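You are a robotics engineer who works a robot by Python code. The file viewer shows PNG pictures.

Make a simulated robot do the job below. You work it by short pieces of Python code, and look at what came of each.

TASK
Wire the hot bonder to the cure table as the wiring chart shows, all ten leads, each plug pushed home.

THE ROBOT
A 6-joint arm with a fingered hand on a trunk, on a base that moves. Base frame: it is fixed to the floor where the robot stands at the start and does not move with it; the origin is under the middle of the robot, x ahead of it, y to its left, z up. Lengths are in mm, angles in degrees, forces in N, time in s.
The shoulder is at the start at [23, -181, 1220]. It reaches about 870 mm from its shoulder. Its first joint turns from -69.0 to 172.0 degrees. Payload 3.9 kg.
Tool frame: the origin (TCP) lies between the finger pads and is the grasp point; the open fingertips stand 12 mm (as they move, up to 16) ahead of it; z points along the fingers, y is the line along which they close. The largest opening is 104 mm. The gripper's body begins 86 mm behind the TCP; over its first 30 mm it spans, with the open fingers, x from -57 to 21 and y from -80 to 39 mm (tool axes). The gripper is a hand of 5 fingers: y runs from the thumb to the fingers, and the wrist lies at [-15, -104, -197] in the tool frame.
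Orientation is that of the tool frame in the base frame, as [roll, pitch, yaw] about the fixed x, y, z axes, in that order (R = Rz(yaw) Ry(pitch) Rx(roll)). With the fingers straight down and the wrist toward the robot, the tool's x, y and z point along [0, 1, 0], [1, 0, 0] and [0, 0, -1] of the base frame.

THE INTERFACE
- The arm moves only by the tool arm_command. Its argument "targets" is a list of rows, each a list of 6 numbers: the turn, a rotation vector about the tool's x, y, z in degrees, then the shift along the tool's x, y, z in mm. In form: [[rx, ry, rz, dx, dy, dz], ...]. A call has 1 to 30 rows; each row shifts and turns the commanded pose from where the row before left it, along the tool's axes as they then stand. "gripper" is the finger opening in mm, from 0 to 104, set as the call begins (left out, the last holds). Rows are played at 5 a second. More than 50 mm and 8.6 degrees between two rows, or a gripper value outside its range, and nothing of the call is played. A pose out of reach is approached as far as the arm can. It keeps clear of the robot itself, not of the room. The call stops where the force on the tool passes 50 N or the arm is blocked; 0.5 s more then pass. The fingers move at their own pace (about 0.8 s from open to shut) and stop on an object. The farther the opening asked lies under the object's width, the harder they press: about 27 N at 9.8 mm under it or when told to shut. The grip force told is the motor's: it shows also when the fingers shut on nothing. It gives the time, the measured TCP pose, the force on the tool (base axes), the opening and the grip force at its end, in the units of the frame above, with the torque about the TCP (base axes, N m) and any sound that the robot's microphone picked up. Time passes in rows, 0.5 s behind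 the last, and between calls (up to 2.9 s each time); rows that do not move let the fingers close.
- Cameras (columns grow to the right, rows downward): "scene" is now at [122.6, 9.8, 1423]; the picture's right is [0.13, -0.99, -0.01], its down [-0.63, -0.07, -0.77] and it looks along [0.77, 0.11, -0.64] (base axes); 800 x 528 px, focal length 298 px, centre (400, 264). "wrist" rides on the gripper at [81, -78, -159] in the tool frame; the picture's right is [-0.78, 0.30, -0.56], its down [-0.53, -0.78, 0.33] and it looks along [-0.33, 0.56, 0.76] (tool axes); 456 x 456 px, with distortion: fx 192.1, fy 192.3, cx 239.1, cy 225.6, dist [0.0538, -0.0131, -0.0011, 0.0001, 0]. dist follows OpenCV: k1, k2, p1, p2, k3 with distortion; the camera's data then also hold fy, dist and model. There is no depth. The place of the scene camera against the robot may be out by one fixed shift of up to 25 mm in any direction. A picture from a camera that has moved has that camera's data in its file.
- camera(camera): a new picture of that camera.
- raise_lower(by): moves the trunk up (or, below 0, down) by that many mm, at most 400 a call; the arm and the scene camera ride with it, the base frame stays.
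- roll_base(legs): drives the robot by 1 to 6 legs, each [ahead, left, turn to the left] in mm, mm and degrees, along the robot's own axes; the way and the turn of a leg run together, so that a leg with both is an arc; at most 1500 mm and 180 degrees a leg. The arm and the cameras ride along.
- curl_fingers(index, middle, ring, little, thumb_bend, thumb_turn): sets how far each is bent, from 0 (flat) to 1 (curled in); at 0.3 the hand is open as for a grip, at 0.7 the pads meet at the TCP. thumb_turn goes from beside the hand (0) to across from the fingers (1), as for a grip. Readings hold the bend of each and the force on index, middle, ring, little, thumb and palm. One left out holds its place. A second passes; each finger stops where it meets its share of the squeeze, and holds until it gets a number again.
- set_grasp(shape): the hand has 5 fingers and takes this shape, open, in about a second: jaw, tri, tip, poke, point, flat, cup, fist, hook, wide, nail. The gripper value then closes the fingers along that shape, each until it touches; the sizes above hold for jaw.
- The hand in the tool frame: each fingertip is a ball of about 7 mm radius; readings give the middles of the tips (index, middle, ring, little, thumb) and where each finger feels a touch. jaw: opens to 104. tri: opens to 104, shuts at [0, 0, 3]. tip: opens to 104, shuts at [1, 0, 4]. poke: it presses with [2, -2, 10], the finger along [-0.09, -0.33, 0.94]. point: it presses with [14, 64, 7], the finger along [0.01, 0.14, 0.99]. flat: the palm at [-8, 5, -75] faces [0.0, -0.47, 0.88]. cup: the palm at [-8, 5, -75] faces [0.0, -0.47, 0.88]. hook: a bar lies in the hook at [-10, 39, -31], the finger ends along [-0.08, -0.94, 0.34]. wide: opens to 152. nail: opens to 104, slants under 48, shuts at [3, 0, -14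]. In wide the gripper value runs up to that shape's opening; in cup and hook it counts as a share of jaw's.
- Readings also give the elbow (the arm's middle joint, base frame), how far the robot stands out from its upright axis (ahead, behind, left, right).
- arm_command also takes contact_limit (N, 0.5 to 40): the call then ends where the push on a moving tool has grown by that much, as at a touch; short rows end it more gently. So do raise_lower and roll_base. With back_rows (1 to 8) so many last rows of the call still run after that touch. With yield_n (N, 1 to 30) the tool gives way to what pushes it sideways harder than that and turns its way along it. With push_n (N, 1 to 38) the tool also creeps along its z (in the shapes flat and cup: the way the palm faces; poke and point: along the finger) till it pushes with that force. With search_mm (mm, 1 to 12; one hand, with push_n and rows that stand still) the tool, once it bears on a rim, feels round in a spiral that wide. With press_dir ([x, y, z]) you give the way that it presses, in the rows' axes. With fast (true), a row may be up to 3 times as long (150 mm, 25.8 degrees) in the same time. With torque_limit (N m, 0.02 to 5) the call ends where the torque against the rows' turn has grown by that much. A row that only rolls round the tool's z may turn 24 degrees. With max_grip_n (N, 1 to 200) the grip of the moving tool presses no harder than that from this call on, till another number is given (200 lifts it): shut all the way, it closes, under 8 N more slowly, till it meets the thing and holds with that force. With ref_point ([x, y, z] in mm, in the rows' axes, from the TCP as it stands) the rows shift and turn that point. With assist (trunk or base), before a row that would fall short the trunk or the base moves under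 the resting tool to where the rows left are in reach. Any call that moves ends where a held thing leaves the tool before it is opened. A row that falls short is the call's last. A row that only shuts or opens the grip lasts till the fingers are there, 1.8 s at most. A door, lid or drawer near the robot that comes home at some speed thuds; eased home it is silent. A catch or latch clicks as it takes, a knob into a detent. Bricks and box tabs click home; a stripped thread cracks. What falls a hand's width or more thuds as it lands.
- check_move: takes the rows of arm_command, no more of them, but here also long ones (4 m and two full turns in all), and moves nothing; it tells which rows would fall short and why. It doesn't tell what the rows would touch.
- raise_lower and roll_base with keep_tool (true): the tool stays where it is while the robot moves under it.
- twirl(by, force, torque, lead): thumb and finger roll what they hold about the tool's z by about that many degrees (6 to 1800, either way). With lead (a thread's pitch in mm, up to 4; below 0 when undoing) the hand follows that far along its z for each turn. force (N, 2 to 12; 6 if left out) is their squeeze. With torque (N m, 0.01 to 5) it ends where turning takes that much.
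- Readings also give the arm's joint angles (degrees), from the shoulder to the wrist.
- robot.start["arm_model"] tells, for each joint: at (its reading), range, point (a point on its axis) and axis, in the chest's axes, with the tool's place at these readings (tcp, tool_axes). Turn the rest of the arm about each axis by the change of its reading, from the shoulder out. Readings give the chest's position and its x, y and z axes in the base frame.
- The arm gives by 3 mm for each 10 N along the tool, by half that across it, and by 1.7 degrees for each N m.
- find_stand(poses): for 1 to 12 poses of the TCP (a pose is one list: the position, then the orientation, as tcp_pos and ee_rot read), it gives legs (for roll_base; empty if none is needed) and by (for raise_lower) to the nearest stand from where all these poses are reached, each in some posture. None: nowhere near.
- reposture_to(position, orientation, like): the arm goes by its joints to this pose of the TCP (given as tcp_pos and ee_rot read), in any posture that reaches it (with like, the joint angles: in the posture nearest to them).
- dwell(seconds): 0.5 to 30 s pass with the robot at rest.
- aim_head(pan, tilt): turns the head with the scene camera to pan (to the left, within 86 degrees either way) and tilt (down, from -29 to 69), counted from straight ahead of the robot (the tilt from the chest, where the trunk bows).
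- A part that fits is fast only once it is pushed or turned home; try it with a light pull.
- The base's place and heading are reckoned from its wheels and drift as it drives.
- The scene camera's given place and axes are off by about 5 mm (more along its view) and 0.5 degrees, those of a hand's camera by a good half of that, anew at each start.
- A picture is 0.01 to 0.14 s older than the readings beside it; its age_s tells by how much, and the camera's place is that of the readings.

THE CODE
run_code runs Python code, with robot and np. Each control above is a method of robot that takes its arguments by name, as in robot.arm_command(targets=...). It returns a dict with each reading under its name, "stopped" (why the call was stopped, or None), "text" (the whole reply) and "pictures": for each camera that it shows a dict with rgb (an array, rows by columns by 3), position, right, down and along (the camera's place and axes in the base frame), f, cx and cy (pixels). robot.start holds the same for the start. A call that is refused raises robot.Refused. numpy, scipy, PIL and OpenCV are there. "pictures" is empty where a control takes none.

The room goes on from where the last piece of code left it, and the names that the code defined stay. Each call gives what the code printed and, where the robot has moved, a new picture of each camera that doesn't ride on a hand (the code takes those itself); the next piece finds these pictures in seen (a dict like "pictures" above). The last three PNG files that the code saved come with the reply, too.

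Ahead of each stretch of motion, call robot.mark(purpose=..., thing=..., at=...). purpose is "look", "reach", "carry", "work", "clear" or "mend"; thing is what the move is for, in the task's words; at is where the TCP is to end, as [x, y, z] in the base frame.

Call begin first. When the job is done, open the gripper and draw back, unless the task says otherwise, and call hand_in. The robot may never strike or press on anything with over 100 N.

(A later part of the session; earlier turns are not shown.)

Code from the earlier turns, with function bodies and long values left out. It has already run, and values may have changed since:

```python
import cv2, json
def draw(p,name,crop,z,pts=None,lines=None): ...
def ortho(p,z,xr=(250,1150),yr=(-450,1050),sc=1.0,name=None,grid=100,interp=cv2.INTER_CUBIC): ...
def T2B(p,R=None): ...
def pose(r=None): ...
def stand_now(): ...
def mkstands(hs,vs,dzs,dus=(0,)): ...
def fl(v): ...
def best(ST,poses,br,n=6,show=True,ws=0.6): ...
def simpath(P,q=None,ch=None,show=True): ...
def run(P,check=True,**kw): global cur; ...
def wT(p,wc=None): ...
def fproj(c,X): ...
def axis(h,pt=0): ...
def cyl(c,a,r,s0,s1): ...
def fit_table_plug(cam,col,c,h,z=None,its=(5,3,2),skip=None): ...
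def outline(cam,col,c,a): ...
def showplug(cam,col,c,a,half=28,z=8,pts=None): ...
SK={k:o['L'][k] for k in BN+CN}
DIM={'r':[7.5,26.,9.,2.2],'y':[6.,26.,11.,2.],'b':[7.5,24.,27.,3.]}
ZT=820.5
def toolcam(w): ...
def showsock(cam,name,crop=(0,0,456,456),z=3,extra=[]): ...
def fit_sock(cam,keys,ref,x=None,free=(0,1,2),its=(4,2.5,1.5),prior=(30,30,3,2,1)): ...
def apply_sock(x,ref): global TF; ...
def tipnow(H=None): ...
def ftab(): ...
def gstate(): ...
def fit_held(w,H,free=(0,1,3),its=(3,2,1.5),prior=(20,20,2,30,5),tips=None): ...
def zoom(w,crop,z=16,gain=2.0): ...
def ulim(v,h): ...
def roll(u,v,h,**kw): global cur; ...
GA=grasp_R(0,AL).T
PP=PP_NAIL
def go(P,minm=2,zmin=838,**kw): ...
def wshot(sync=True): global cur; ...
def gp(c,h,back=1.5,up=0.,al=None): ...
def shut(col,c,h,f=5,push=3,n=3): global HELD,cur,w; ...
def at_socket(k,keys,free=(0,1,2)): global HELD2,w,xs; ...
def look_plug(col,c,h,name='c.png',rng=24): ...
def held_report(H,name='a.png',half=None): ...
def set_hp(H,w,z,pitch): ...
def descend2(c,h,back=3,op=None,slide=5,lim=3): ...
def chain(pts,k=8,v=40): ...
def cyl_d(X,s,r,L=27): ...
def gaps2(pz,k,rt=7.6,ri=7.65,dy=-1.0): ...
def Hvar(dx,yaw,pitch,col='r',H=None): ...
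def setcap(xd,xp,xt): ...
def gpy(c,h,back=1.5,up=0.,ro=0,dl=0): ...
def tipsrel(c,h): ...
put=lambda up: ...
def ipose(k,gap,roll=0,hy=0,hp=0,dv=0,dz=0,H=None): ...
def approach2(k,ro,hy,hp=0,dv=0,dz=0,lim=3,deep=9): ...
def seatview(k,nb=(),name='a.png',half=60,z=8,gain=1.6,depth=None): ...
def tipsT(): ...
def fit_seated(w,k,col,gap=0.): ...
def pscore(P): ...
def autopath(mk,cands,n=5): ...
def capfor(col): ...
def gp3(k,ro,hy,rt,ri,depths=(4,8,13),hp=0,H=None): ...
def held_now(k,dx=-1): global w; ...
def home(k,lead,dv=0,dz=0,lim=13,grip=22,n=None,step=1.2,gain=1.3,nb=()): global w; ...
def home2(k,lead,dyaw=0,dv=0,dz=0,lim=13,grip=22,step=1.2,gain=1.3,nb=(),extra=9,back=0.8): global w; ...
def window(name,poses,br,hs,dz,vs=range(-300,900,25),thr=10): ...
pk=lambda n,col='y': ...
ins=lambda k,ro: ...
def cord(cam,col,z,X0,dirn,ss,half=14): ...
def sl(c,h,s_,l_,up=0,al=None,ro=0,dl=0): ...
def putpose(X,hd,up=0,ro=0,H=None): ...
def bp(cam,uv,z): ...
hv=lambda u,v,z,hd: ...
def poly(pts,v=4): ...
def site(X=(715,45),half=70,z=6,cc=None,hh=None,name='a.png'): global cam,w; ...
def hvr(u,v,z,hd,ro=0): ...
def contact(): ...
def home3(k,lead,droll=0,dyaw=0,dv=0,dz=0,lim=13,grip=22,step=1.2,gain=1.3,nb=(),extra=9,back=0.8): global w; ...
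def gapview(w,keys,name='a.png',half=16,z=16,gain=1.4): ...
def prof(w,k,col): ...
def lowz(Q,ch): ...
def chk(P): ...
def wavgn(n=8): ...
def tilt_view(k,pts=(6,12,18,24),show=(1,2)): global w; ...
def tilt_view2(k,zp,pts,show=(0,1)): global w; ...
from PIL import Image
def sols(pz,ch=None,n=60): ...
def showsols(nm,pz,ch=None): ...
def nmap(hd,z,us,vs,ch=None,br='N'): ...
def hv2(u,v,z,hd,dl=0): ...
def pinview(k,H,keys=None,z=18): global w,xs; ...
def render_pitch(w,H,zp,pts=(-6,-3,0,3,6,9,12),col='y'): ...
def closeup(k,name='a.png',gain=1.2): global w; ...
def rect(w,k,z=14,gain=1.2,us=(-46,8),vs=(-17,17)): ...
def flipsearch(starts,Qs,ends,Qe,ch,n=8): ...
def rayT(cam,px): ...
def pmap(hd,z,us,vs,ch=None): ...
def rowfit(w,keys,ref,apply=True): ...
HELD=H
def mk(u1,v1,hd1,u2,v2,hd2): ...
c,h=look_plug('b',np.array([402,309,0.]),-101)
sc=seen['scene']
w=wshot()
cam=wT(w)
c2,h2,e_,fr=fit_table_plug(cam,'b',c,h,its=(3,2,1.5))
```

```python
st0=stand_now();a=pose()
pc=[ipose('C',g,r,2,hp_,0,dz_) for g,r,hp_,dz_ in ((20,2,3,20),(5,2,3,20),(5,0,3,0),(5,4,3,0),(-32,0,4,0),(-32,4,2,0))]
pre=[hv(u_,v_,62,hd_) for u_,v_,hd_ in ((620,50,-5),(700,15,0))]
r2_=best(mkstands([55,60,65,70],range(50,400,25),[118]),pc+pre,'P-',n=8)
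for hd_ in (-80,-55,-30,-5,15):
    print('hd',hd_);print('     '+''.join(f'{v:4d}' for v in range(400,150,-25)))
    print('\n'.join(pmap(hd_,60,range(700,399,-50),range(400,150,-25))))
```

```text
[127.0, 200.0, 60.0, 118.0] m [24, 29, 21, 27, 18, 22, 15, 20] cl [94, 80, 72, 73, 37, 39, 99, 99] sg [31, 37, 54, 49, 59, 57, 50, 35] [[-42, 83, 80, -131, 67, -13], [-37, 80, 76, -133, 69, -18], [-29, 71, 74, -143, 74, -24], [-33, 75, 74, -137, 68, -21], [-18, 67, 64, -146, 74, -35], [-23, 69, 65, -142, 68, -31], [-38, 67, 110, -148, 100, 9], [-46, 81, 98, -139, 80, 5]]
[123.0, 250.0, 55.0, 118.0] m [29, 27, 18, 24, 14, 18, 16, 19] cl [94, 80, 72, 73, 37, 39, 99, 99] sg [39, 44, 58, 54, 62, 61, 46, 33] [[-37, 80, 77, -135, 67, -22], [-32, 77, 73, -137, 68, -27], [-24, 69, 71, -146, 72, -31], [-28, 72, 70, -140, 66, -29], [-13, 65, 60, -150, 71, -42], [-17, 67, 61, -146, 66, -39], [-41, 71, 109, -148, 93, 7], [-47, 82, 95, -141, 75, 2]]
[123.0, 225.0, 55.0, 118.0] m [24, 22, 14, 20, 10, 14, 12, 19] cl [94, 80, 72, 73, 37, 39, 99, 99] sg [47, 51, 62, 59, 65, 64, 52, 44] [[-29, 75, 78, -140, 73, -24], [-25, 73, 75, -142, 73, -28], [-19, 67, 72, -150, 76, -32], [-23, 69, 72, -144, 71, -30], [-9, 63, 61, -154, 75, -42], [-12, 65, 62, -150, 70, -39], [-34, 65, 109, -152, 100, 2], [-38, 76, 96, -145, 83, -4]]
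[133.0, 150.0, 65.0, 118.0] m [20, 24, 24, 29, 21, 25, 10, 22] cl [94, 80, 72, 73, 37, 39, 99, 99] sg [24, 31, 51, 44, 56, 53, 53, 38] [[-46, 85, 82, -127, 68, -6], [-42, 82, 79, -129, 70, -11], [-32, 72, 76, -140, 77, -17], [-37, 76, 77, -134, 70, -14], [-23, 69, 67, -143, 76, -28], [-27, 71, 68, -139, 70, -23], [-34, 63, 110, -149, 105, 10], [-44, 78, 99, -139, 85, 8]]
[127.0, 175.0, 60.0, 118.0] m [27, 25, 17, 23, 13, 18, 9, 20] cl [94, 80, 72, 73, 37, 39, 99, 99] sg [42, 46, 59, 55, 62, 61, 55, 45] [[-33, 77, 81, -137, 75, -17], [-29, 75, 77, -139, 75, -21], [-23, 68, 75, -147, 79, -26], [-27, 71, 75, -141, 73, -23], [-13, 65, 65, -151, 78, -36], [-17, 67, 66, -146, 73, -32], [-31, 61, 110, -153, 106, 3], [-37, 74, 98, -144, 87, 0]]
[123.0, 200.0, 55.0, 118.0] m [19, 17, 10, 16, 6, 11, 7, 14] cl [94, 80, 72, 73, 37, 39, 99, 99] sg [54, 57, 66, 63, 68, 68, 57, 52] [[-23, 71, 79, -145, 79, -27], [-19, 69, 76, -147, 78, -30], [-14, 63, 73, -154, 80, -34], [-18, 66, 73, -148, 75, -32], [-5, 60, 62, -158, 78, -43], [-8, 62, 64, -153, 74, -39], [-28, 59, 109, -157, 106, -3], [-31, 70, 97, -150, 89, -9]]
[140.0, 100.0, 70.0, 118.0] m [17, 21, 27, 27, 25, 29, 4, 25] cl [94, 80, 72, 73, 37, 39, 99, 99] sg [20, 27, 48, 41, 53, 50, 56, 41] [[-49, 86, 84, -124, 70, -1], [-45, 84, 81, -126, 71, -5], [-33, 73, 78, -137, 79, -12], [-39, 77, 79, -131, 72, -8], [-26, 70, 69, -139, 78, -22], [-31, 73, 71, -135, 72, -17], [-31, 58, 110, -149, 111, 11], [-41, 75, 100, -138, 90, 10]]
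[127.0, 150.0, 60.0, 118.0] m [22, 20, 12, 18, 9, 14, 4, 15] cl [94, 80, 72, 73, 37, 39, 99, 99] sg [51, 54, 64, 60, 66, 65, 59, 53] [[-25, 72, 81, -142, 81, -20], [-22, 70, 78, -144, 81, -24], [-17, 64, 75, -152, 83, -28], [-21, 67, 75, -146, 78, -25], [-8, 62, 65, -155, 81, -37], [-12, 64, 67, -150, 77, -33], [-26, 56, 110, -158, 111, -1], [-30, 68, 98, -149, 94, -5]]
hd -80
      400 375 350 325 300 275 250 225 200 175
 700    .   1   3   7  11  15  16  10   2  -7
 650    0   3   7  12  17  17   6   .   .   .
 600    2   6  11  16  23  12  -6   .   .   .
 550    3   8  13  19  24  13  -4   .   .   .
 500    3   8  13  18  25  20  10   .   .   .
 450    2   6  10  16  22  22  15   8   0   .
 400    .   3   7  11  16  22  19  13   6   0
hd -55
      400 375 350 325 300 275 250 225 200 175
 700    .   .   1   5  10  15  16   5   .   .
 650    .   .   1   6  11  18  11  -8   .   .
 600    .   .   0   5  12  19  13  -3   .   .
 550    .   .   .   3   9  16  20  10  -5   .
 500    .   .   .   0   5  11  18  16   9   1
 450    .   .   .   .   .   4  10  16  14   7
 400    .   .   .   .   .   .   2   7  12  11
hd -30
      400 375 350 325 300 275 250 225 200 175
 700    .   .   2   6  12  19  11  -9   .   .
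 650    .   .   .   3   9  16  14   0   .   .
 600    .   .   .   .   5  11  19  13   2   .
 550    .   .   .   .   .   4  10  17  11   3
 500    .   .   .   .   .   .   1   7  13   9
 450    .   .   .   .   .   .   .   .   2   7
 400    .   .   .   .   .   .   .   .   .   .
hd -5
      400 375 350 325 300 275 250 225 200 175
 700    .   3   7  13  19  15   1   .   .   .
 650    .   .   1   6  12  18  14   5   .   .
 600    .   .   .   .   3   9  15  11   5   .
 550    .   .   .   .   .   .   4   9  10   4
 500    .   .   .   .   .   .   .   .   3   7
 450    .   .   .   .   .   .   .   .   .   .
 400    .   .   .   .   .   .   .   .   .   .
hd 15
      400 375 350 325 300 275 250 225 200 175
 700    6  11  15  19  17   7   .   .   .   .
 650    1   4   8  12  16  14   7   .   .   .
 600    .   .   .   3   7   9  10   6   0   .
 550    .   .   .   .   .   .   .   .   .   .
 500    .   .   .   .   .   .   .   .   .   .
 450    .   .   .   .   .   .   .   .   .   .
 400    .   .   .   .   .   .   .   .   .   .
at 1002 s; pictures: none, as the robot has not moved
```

```python
st1=(ulim(205,60)-2,205,60,118)
a=pose()
L0=[(a[0]+[0,0,z],a[1]) for z in (4,12,20)]
def mk(v1,hd1,v2,hd2,v3):
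    return L0+chain([L0[-1],hv(450,v1,55,hd1),hv(550,v2,60,hd2),hv(645,v3,62,-3)],k=6,v=34)
cands=[(v1,hd1,v2,hd2,v3) for v1 in (275,290) for hd1 in (-80,-88) for v2 in (245,260) for hd2 in (-40,-50) for v3 in (268,)]
P=autopath(mk,cands);print(chk(P))
robot.mark(purpose='carry',thing='free plug of the blue V1 lead to socket C',at=fl(T2B(ipose('C',16,2,2,3)[0])))
ok=go(P,minm=6,zmin=825,gripper=0,max_grip_n=16);print(ok);gstate()
HELD2,w=held_report(HELD,'b.png')
Image.fromarray(cv2.resize(np.clip(w['rgb']*1.2,0,255).astype(np.uint8),None,fx=2.5,fy=2.5,interpolation=cv2.INTER_CUBIC)).save('a.png')
```

```text
(275, -80, 245, -40, 268) 17 [19.0, 66.0, 36.0, 31.0, 15.0, 77.0] sg 41 cl 49 err 0.0 step 6
(275, -80, 245, -50, 268) 17 [19.0, 66.0, 36.0, 31.0, 16.0, 77.0] sg 41 cl 49 err 0.0 step 6
(275, -88, 245, -40, 268) 17 [19.0, 66.0, 36.0, 31.0, 15.0, 77.0] sg 41 cl 49 err 0.0 step 7
(290, -80, 245, -40, 268) 17 [19.0, 66.0, 36.0, 31.0, 15.0, 77.0] sg 41 cl 49 err 0.0 step 6
(290, -80, 245, -50, 268) 17 [19.0, 66.0, 36.0, 31.0, 16.0, 77.0] sg 41 cl 49 err 0.0 step 7
(True, 'every row is in reach\nfingertips at the last pose, as now bent (base frame): [[576.0, 403.0, 881.0], [545.0, 413.0, 911.0], [528.0, 413.0, 911.0], [515.0, 411.0')
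{'n': 17, 'err': np.float64(0.0), 'margin': [19.0, 66.0, 36.0, 31.0, 15.0, 77.0], 'clear': 49, 'sigma': 41, 'step': 6, 'zmin': 818, 'qend': [-47.0, 72.0, 108.0, -133.0, 95.0, 28.0]}
True
t 1006.0 z 866.7 w 9.7 grip 7.0 [7.0, 0.1, 0.1, 0.0, 7.0, 0.1] tips [2.6, 10.9, -12.9] [2.9, -13.6, -14.7] touch [[3.6, 7.7, -15.2], None, None, None, [1.9, -8.8, -13.9]] F [-0.8 -0.5 -0.8] None
held [ 4.2  0.1 14.2 -3.5  0.2] 0.1 | pitch free [ 4.4  0.1 14.2 -2.8  1.8] 0.09 | contacts mid [-3.9  0.6 14.3]
at 1006 s; pictures: scene, b.png, a.png
```

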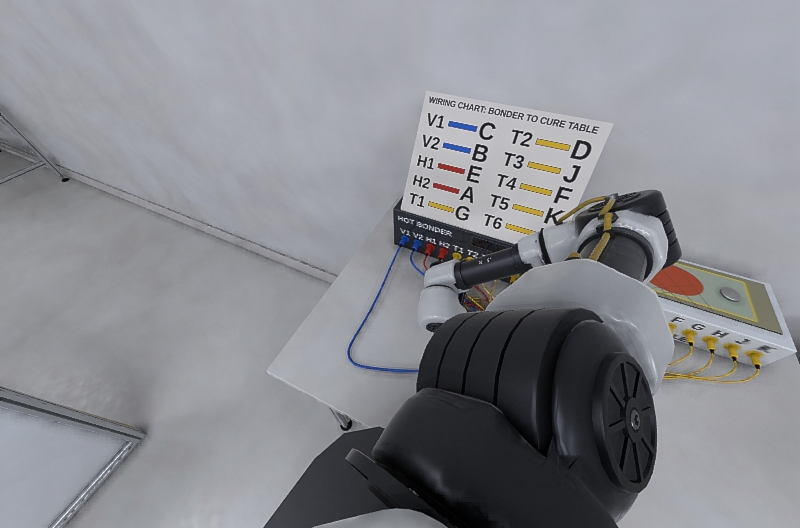

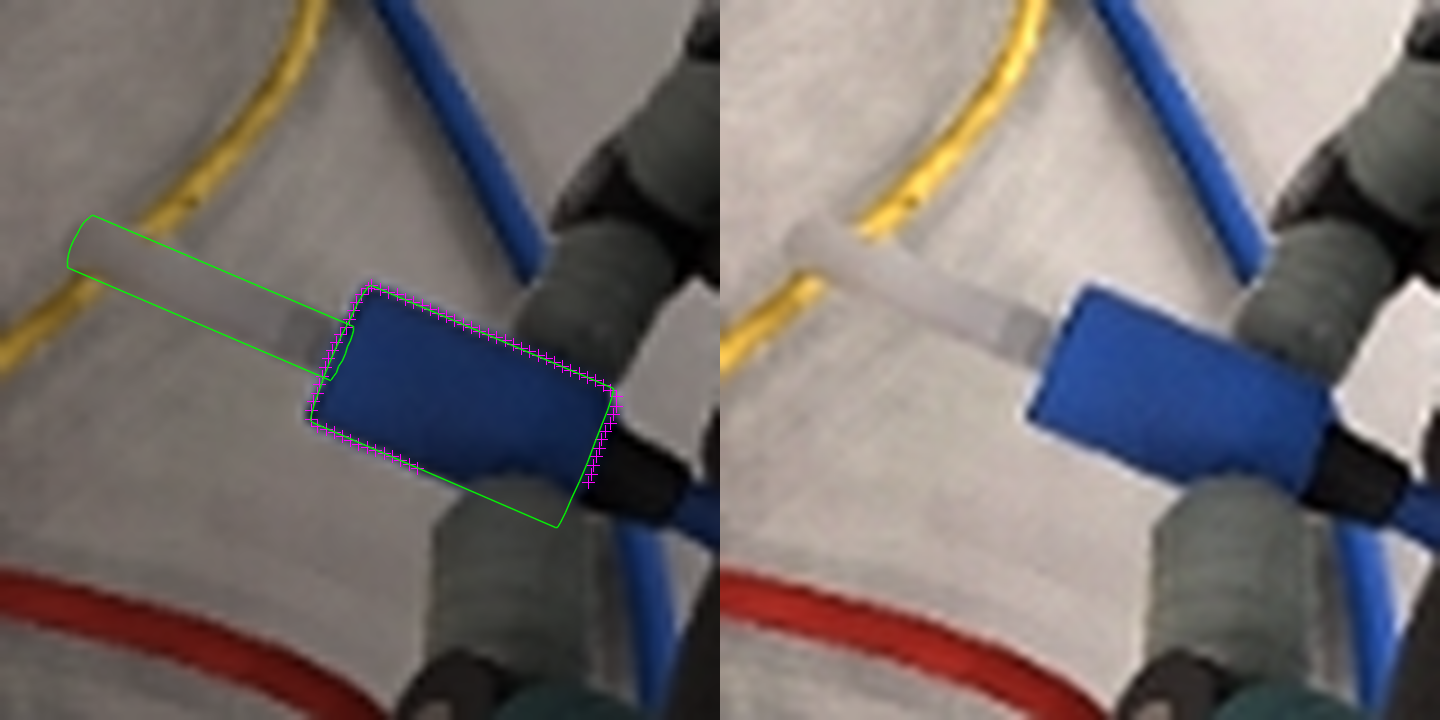

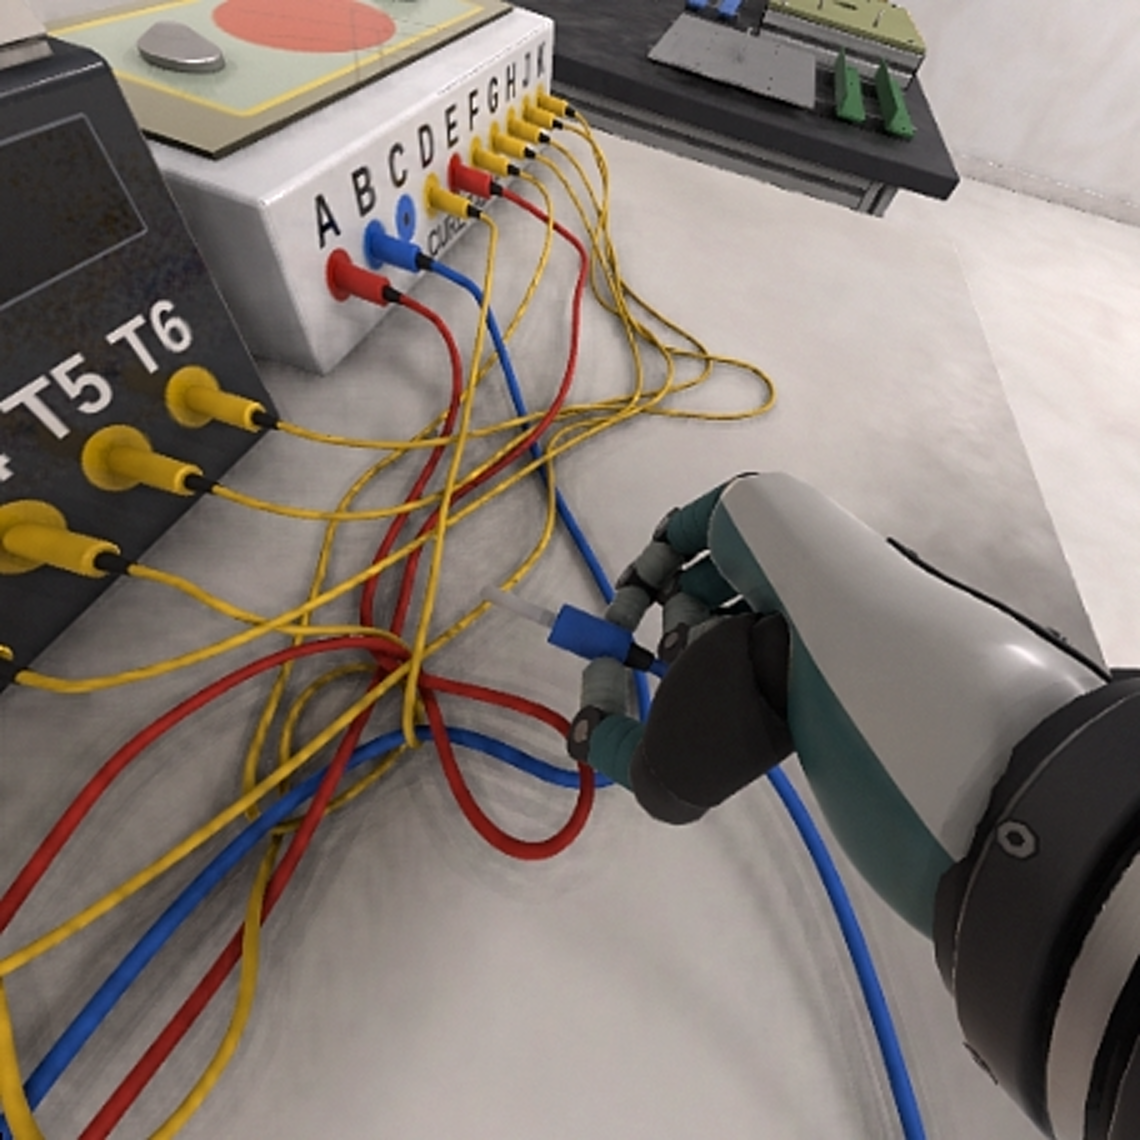

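```python
ok=roll(*st1[:3]);gstate()
print((pose()[0]+pose()[1]@PP).round())
at_socket('C',['C'],free=(0,1))
Image.fromarray(cv2.resize(np.clip(w['rgb']*1.2,0,255).astype(np.uint8),None,fx=2.5,fy=2.5,interpolation=cv2.INTER_CUBIC)).save('c.png')
```

```text
legs [[-50.384, 3.846, -9.968], [-50.289, -4.934, -9.968]] excess 2.4 clear 101
stand [121. 205.  60. 120.]
t 1008.3 z 865.9 w 9.6 grip 6.8 [6.8, 0.0, 0.0, 0.0, 7.1, 0.0] tips [2.6, 10.9, -12.9] [2.9, -13.6, -14.7] touch [[4.1, 6.5, -14.8], None, None, None, [2.3, -8.7, -13.6]] F [ 0.9 -1.   0.1] None
[569.   6. 880.]
held [ 4.2 -0.2 14.2 -6.5  0.2] 0.17 | pitch free [ 4.5 -0.3 14.2 -0.8 11.2] 0.12 | contacts mid [-3.3  1.1 14.2]
Traceback (most recent call last):
  File "code486", line 3, in <module>
    at_socket('C',['C'],free=(0,1))
    ~~~~~~~~~^^^^^^^^^^^^^^^^^^^^^^
  File "code119", line 4, in at_socket
    HELD2,w=held_report(HELD);cam=wT(w);xs,n,e=fit_sock(cam,keys,k,free=free,its=(8,4,2.5,1.5));print('sock',xs.round(2),n,round(e,2))
                                                                                                             ^^^^^^^^
AttributeError: 'NoneType' object has no attribute 'round'
at 1008 s; pictures: scene, a.png
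```

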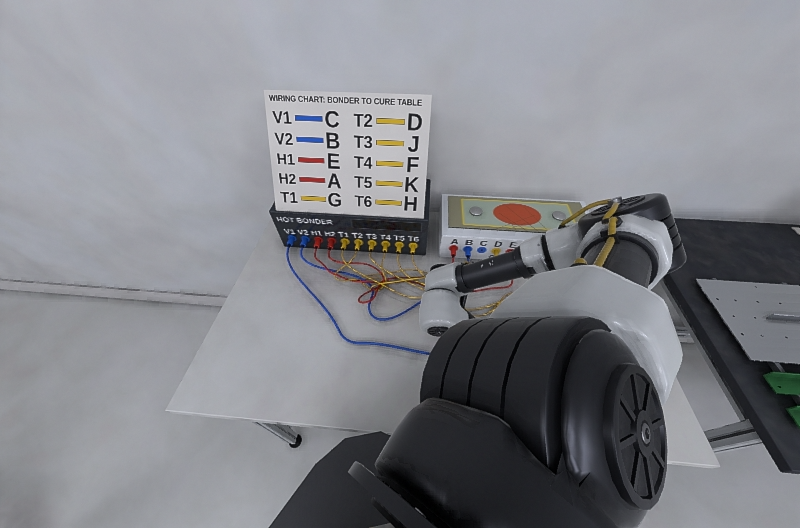

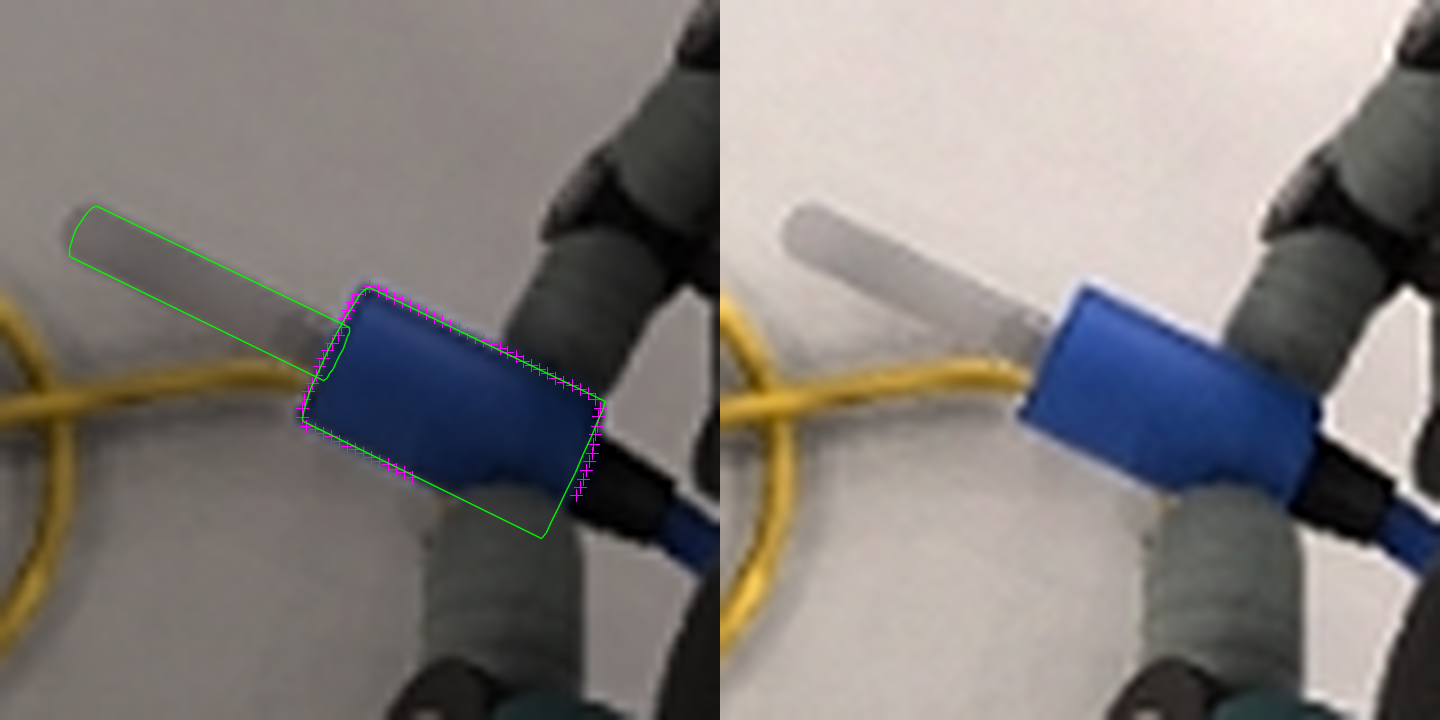

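```python
w=wavgn(10)
Image.fromarray(cv2.resize(np.clip(w['rgb']*1.2,0,255).astype(np.uint8),None,fx=2.5,fy=2.5,interpolation=cv2.INTER_CUBIC)).save('c.png')
print(fproj(wT(w),np.array([SK['C'],SK['B']])))
```

```text
[[-145.9   269.49]
 [-151.14  320.57]]
at 1008 s; pictures: c.png
```

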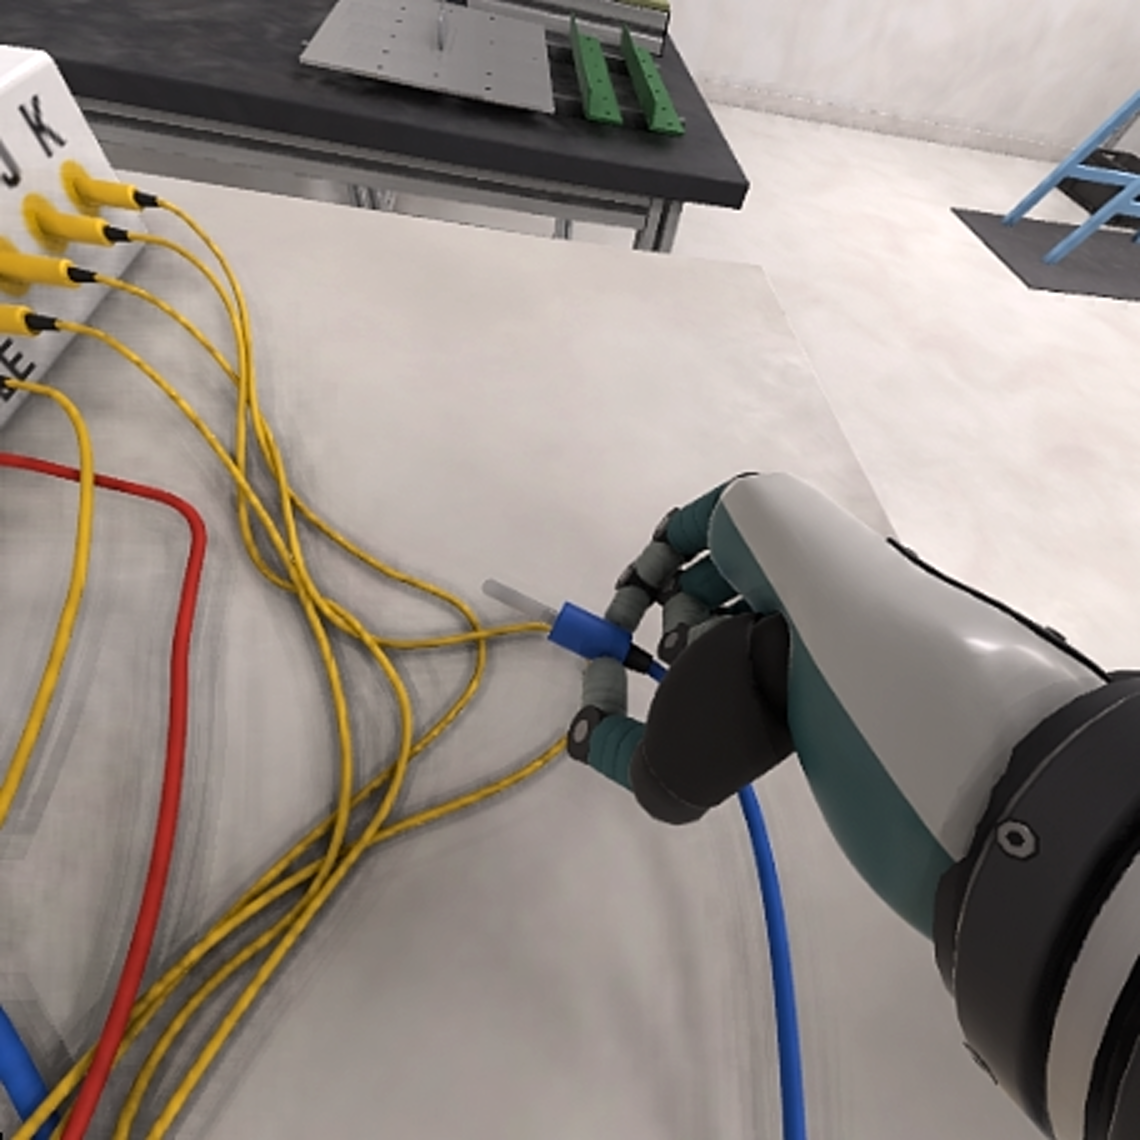

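```python
a=pose();tg=ipose('C',22,2,2,5,0,17)
print((tg[0]+tg[1]@PP).round(1))
mid=hv(700,8,64,-5)
P=chain([a,mid,tg],k=6,v=26)
Q,inf=simpath(P);print(chk(P),[round((p+R@PP)[0]) for p,R in P])
assert min(inf['margin'])>5
n1=len([1 for p,R in P if (p+R@PP)[0]<735])
ok=run(P[:n1]);print(ok,ftab())
if ok and np.linalg.norm(ftab())<3.5: ok=run(P[n1:],contact_limit=4)
gstate()
w=wavgn(10);cam=wT(w)
xs,n,e=fit_sock(cam,['C'],'C',free=(0,1),its=(10,6,4,2.5,1.5));print(xs,n,e)
HELD2,_=held_report(HELD,'b.png')
Image.fromarray(cv2.resize(np.clip(w['rgb']*1.2,0,255).astype(np.uint8),None,fx=2.5,fy=2.5,interpolation=cv2.INTER_CUBIC)).save('c.png')
```

```text
[783.7  -0.5 886.2]
{'n': 10, 'err': np.float64(0.0), 'margin': [19.0, 64.0, 37.0, 29.0, 22.0, 147.0], 'clear': 93, 'sigma': 29, 'step': 7, 'zmin': 868, 'qend': [-41.0, 82.0, 77.0, -130.0, 67.0, -18.0]}
(True, 'every row is in reach\nfingertips at the last pose, as now bent (base frame): [[775.0, 176.0, 884.0], [746.0, 180.0, 922.0], [729.0, 177.0, 922.0], [716.0, 175.0') [584, 609, 634, 658, 683, 708, 733, 759, 776, 784]
True [-0.12  0.75  0.1 ]
t 1013.5 z 871.5 w 9.8 grip 7.0 [7.3, 0.0, 0.1, 0.0, 7.6, 0.0] tips [2.7, 10.6, -13.9] [2.9, -13.6, -14.7] touch [[4.0, 6.8, -14.0], None, None, None, [2.0, -9.2, -14.0]] F [ 1.1  0.2 -0.8] None
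[-1.58 -6.06  0.    0.    0.  ] {'C': 60} 0.1221782218925398
held [ 4.  -0.3 14.2 -9.   0.2] 0.1 | pitch free [ 4.4 -0.4 14.2 -3.  11.9] 0.08 | contacts mid [-3.4  1.2 13.9]
at 1013 s; pictures: scene, b.png, c.png
```

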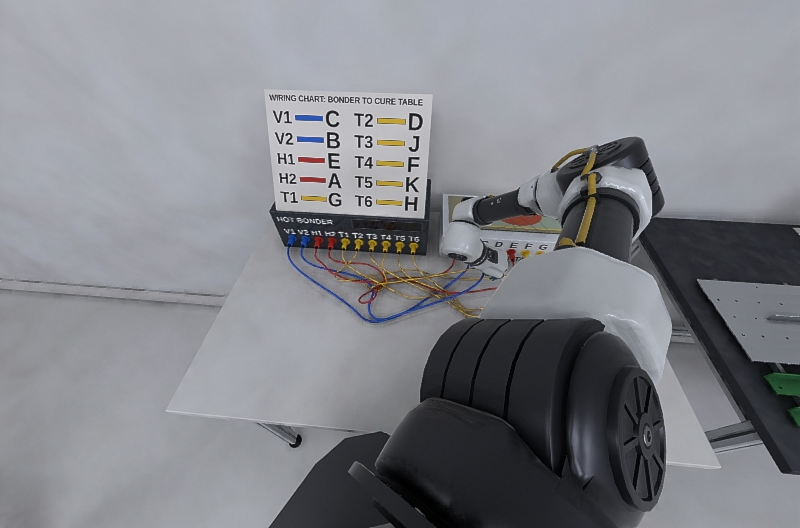

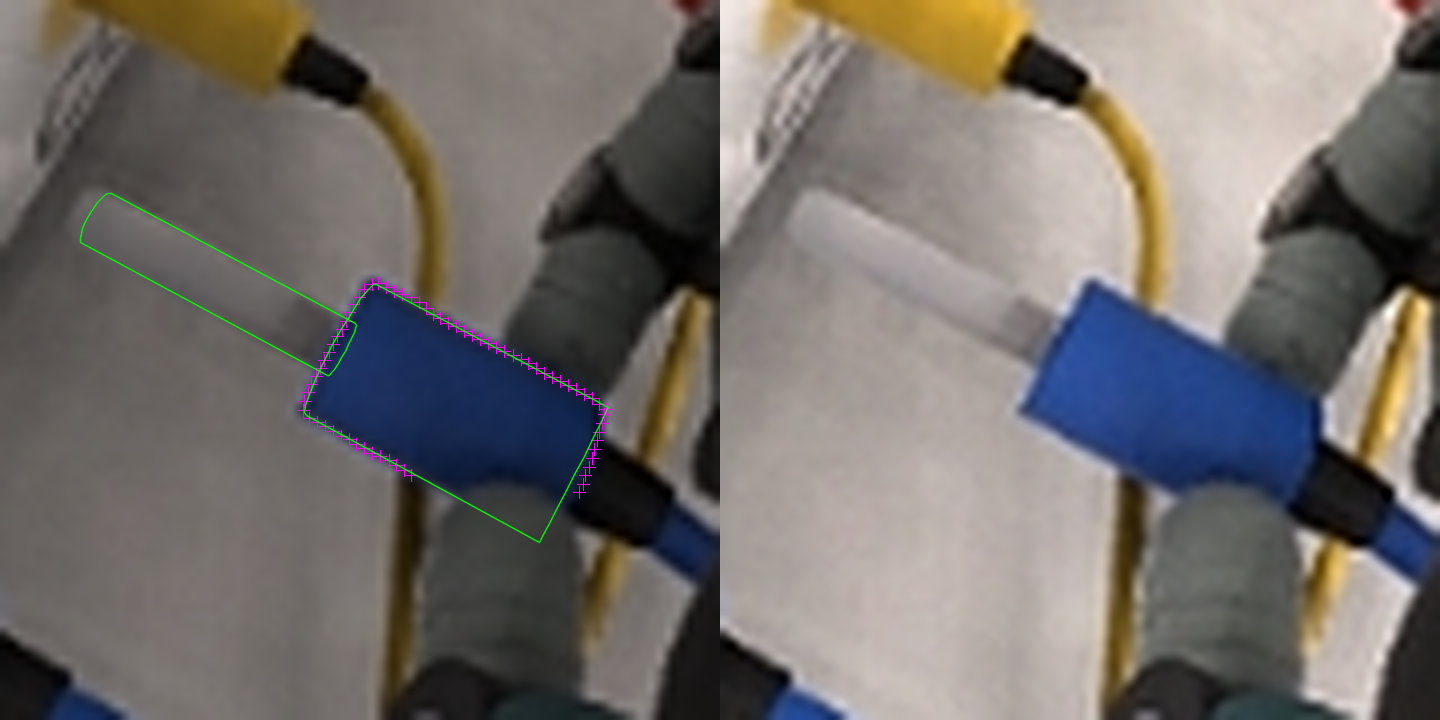

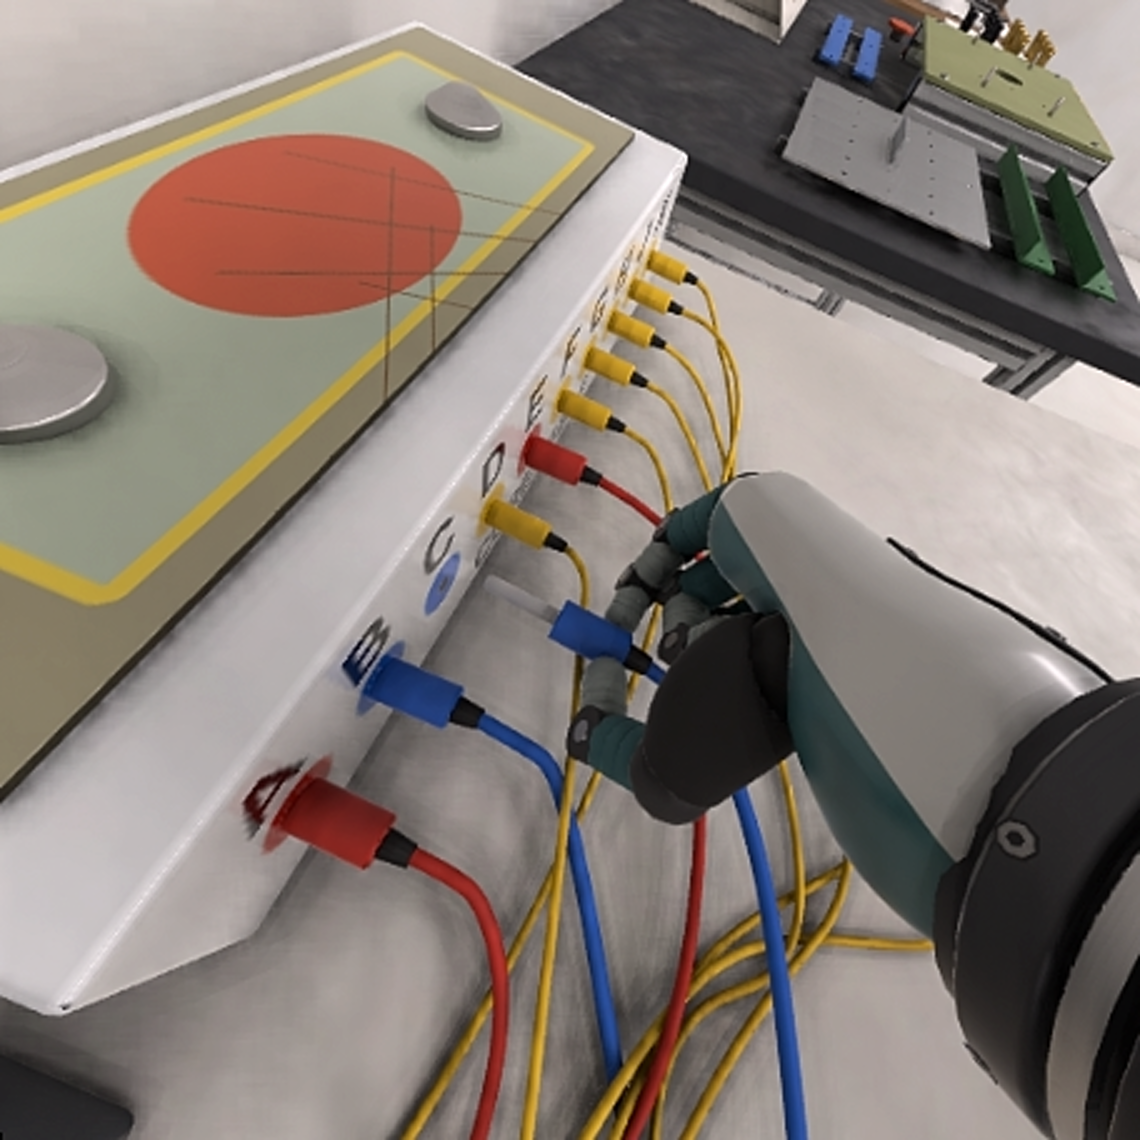

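```python
xs2,n2,e2=fit_sock(cam,['A','B','C','D','E'],'C',x=xs,free=(0,1,2),its=(2.5,1.5));print(xs2,n2,e2)
apply_sock(xs,'C')
H=set_hp(HELD2,w,15.6,11)
o=render_pitch(w,H,14.2,pts=(0,3,6,9,12,15,18,21),col='b')
H2,y2,e_,E=fit_held(w,H,free=(0,1,2,3,4),prior=(20,20,0.7,30,30),its=(2,1.5,1.5));print(y2.round(2),e_)
print('tip',(tipnow(H)-SK['C']).round(1), 'pinch',(pose()[0]+pose()[1]@PP-SK['C']).round(1))
showsock(wT(w),'b.png',z=2)
```

```text
[-1.57 -6.18 -0.33  0.    0.  ] {'A': 70, 'B': 39, 'C': 60, 'D': 38, 'E': 29} 0.06305809682447716
held [ 4.4  0.3 15.6 -3.8 11. ]
0 [ 4.19  0.05 -9.94  1.09 -0.01] 6.345
3 [ 4.42  0.25 -8.67  1.09 -0.05] 6.256
6 [ 4.69  0.42 -7.43  1.08 -0.06] 6.216
9 [ 4.81  0.61 -5.97  1.09 -0.11] 6.211
12 [ 4.48  0.91 -4.77  1.09 -0.15] 6.221
15 [ 4.17  1.17 -3.31  1.09 -0.21] 6.282
18 [ 3.96  1.45 -2.08  1.09 -0.26] 6.393
21 [ 3.8   1.66 -0.39  1.11 -0.33] 6.542
[ 4.38  0.22 15.51 -3.75 11.03] 0.0678074095710528
tip [-19.5   3.2  26.3] pinch [-70.8   4.3  21. ]
at 1013 s; pictures: b.png
```

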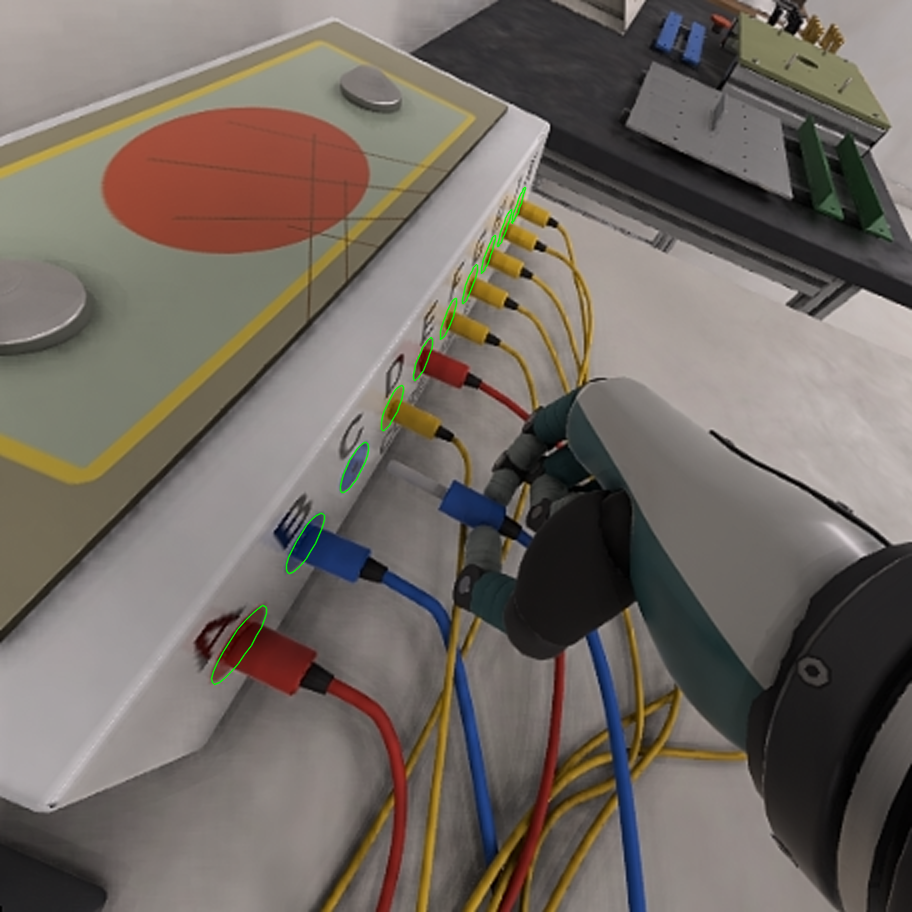

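```python
HELD=set_hp(H,w,15.5,10)
a=pose()
t1=ipose('C',9,2,4,7.5,0,15);t2=ipose('C',5,2,4,8,0,6);t3=ipose('C',4.5,2,4,8,0,0.3)
P=chain([a,t1,t2,t3],k=4,v=5)
Q,inf=simpath(P);print(chk(P))
Q2,inf2=simpath([ipose('C',g,2,4,8) for g in (4,-10,-20,-34)],q=Q[-1])
assert min(inf['margin'])>5
ok=run(P,contact_limit=4);print(ok);gstate()
H,yaw=held_now('C',0)
H=pinview('C',H,z=14)
HELD2,_=held_report(H,'b.png')
```

```text
held [ 4.5  0.2 15.5 -4.1 10. ]
{'n': 7, 'err': np.float64(0.0), 'margin': [26.0, 66.0, 68.0, 29.0, 47.0, 141.0], 'clear': 66, 'sigma': 34, 'step': 4, 'zmin': 849, 'qend': [-31.0, 73.0, 70.0, -135.0, 68.0, -31.0]}
(True, 'every row is in reach\nfingertips at the last pose, as now bent (base frame): [[790.0, 174.0, 863.0], [763.0, 177.0, 902.0], [745.0, 174.0, 904.0], [733.0, 171.0')
{'n': 4, 'err': np.float64(0.0), 'margin': [35.0, 74.0, 57.0, 23.0, 46.0, 129.0], 'clear': 31, 'sigma': 50, 'step': 5, 'zmin': 849, 'qend': [-18.0, 68.0, 59.0, -141.0, 69.0, -43.0]}
True
t 1015.4 z 848.7 w 8.6 grip 7.5 [8.5, 0.1, 0.0, 0.0, 8.6, 0.0] tips [2.7, 10.6, -13.9] [2.9, -13.6, -14.7] touch [[3.6, 5.6, -14.2], None, None, None, [2.0, -9.0, -14.2]] F [-0.3  0.5  1. ] None
held [ 4.5  0.3 15.5 -4.7 10. ] 0.08 tip [-5.8 -0.9  0.9] world yaw -0.7 F [-0.3  0.5  1. ]
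sock [-0.   -1.38  0.    0.    0.  ] {'C': 59} 0.15
held [ 4.3 -0.2 15.5 -8.7 10. ] 0.15 tip rel seen socket [-6.  -3.1  0.8]
held [  3.9  -0.5  15.5 -11.6  10. ] 0.17 | pitch free [  3.8  -0.5  15.5 -10.4  12.7] 0.18 | contacts mid [-3.7  1.7 14. ]
at 1022 s; pictures: scene, a.png, b.png
```

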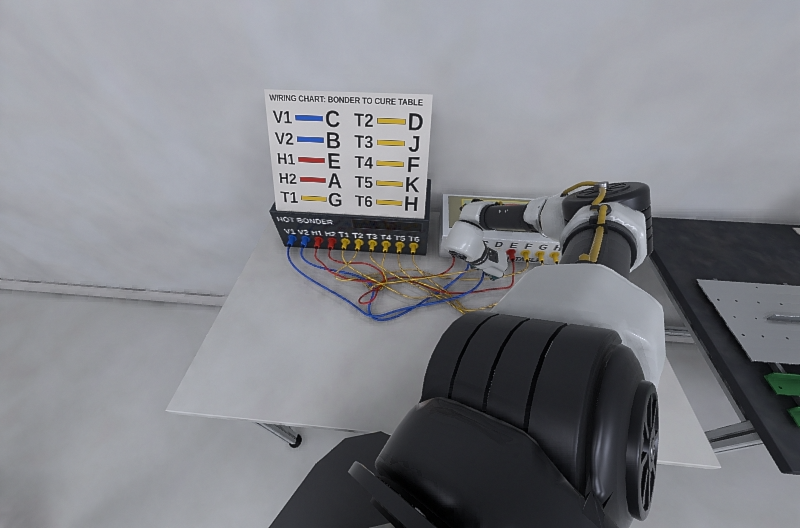

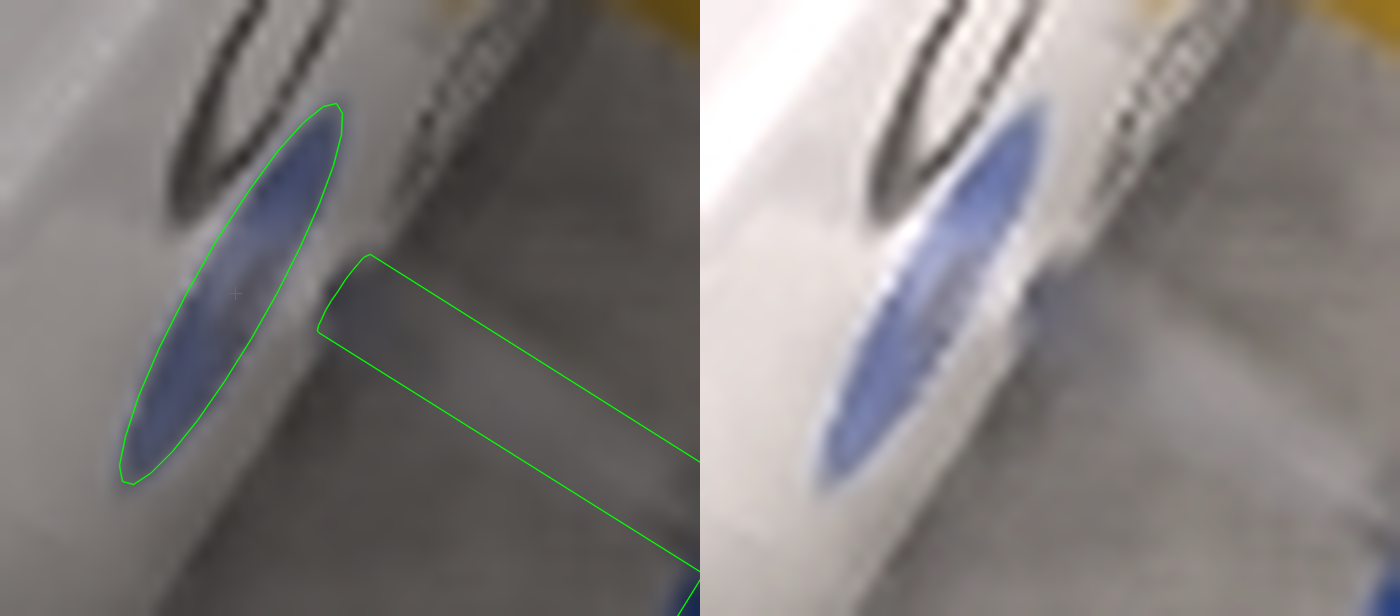

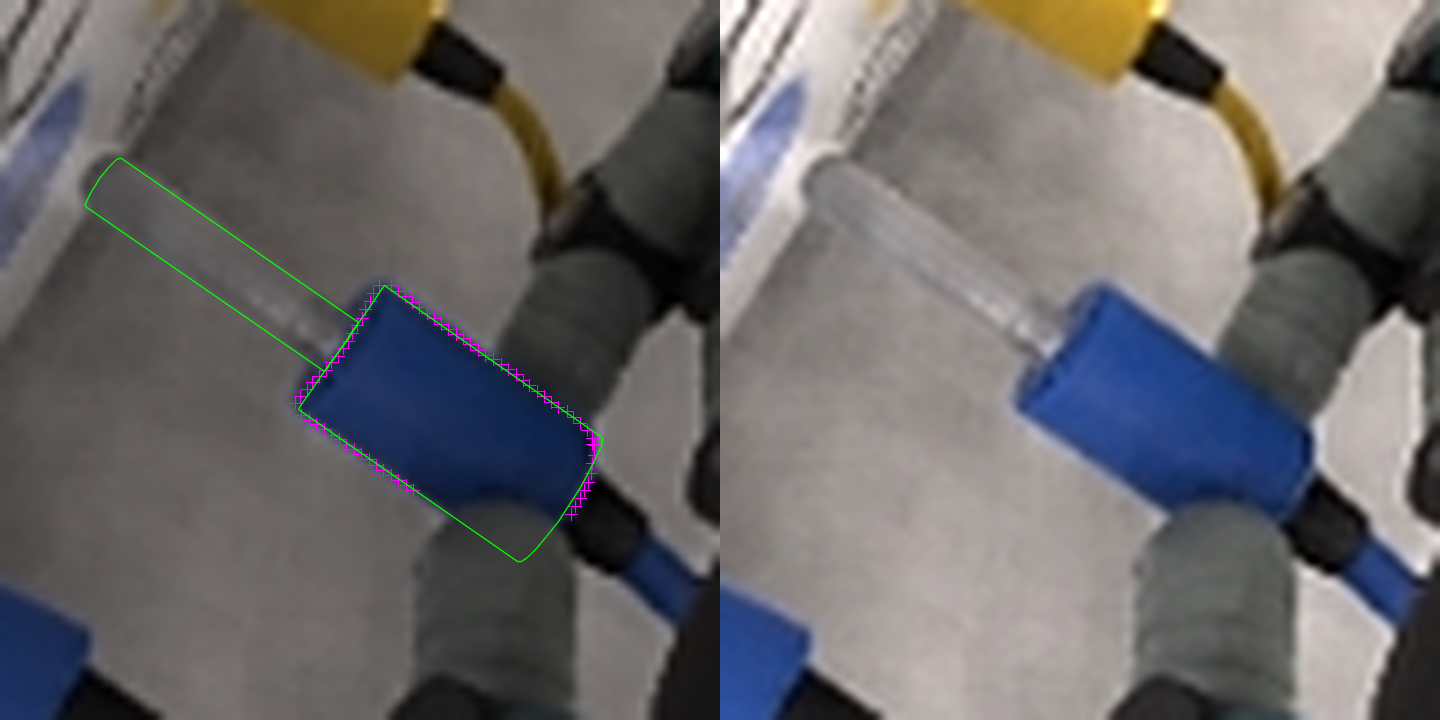

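```python
w=wshot();r_=w['r'];print({k:r_[k] for k in r_ if k in('opening','grip force','touch','fingertips','force','time')});print(list(r_.keys()))
tc=toolcam(w)
ims=[]
for pt in (15,22,29):
    Hh=set_hp(H,w,14.2+8*np.sin(np.radians(pt)),pt)
    m=fproj(tc,(Hh['c']+Hh['a']*10)[None])[0].astype(int);crop=(m[0]-40,m[1]-40,m[0]+40,m[1]+40)
    r0=DIM['b'][0]
    fr=fproj(tc,cyl(Hh['c'],Hh['a'],r0,13.5,13.5))
    w2=dict(tc);w2['rgb']=np.clip(w['rgb']*1.7,0,255).astype(np.uint8)
    ims.append(draw(w2,None,crop,8,fr,outline(tc,'b',Hh['c'],Hh['a'])))
ims.append(zoom(w,crop,8,1.7))
Image.fromarray(np.vstack([np.hstack(ims[:2]),np.hstack(ims[2:])])).save('a.png')
print(GA.T@tc['position'])
```

```text
{'fingertips': [[2.7, 10.6, -13.9], [-9.2, -2.0, -59.0], [-25.1, -4.0, -65.4], [-36.9, -4.7, -70.9], [2.9, -13.6, -14.7]]}
['tcp_pos', 'ee_rot', 'fingertips', 'width', 'robot x, y, heading', 't']
held [ 3.8 -0.  16.3 -9.4 15. ]
held [ 3.8  0.4 17.2 -5.6 22. ]
held [ 4.1  0.7 18.1 -1.4 29. ]
[  4.26  77.95 175.52]
at 1022 s; pictures: a.png
```

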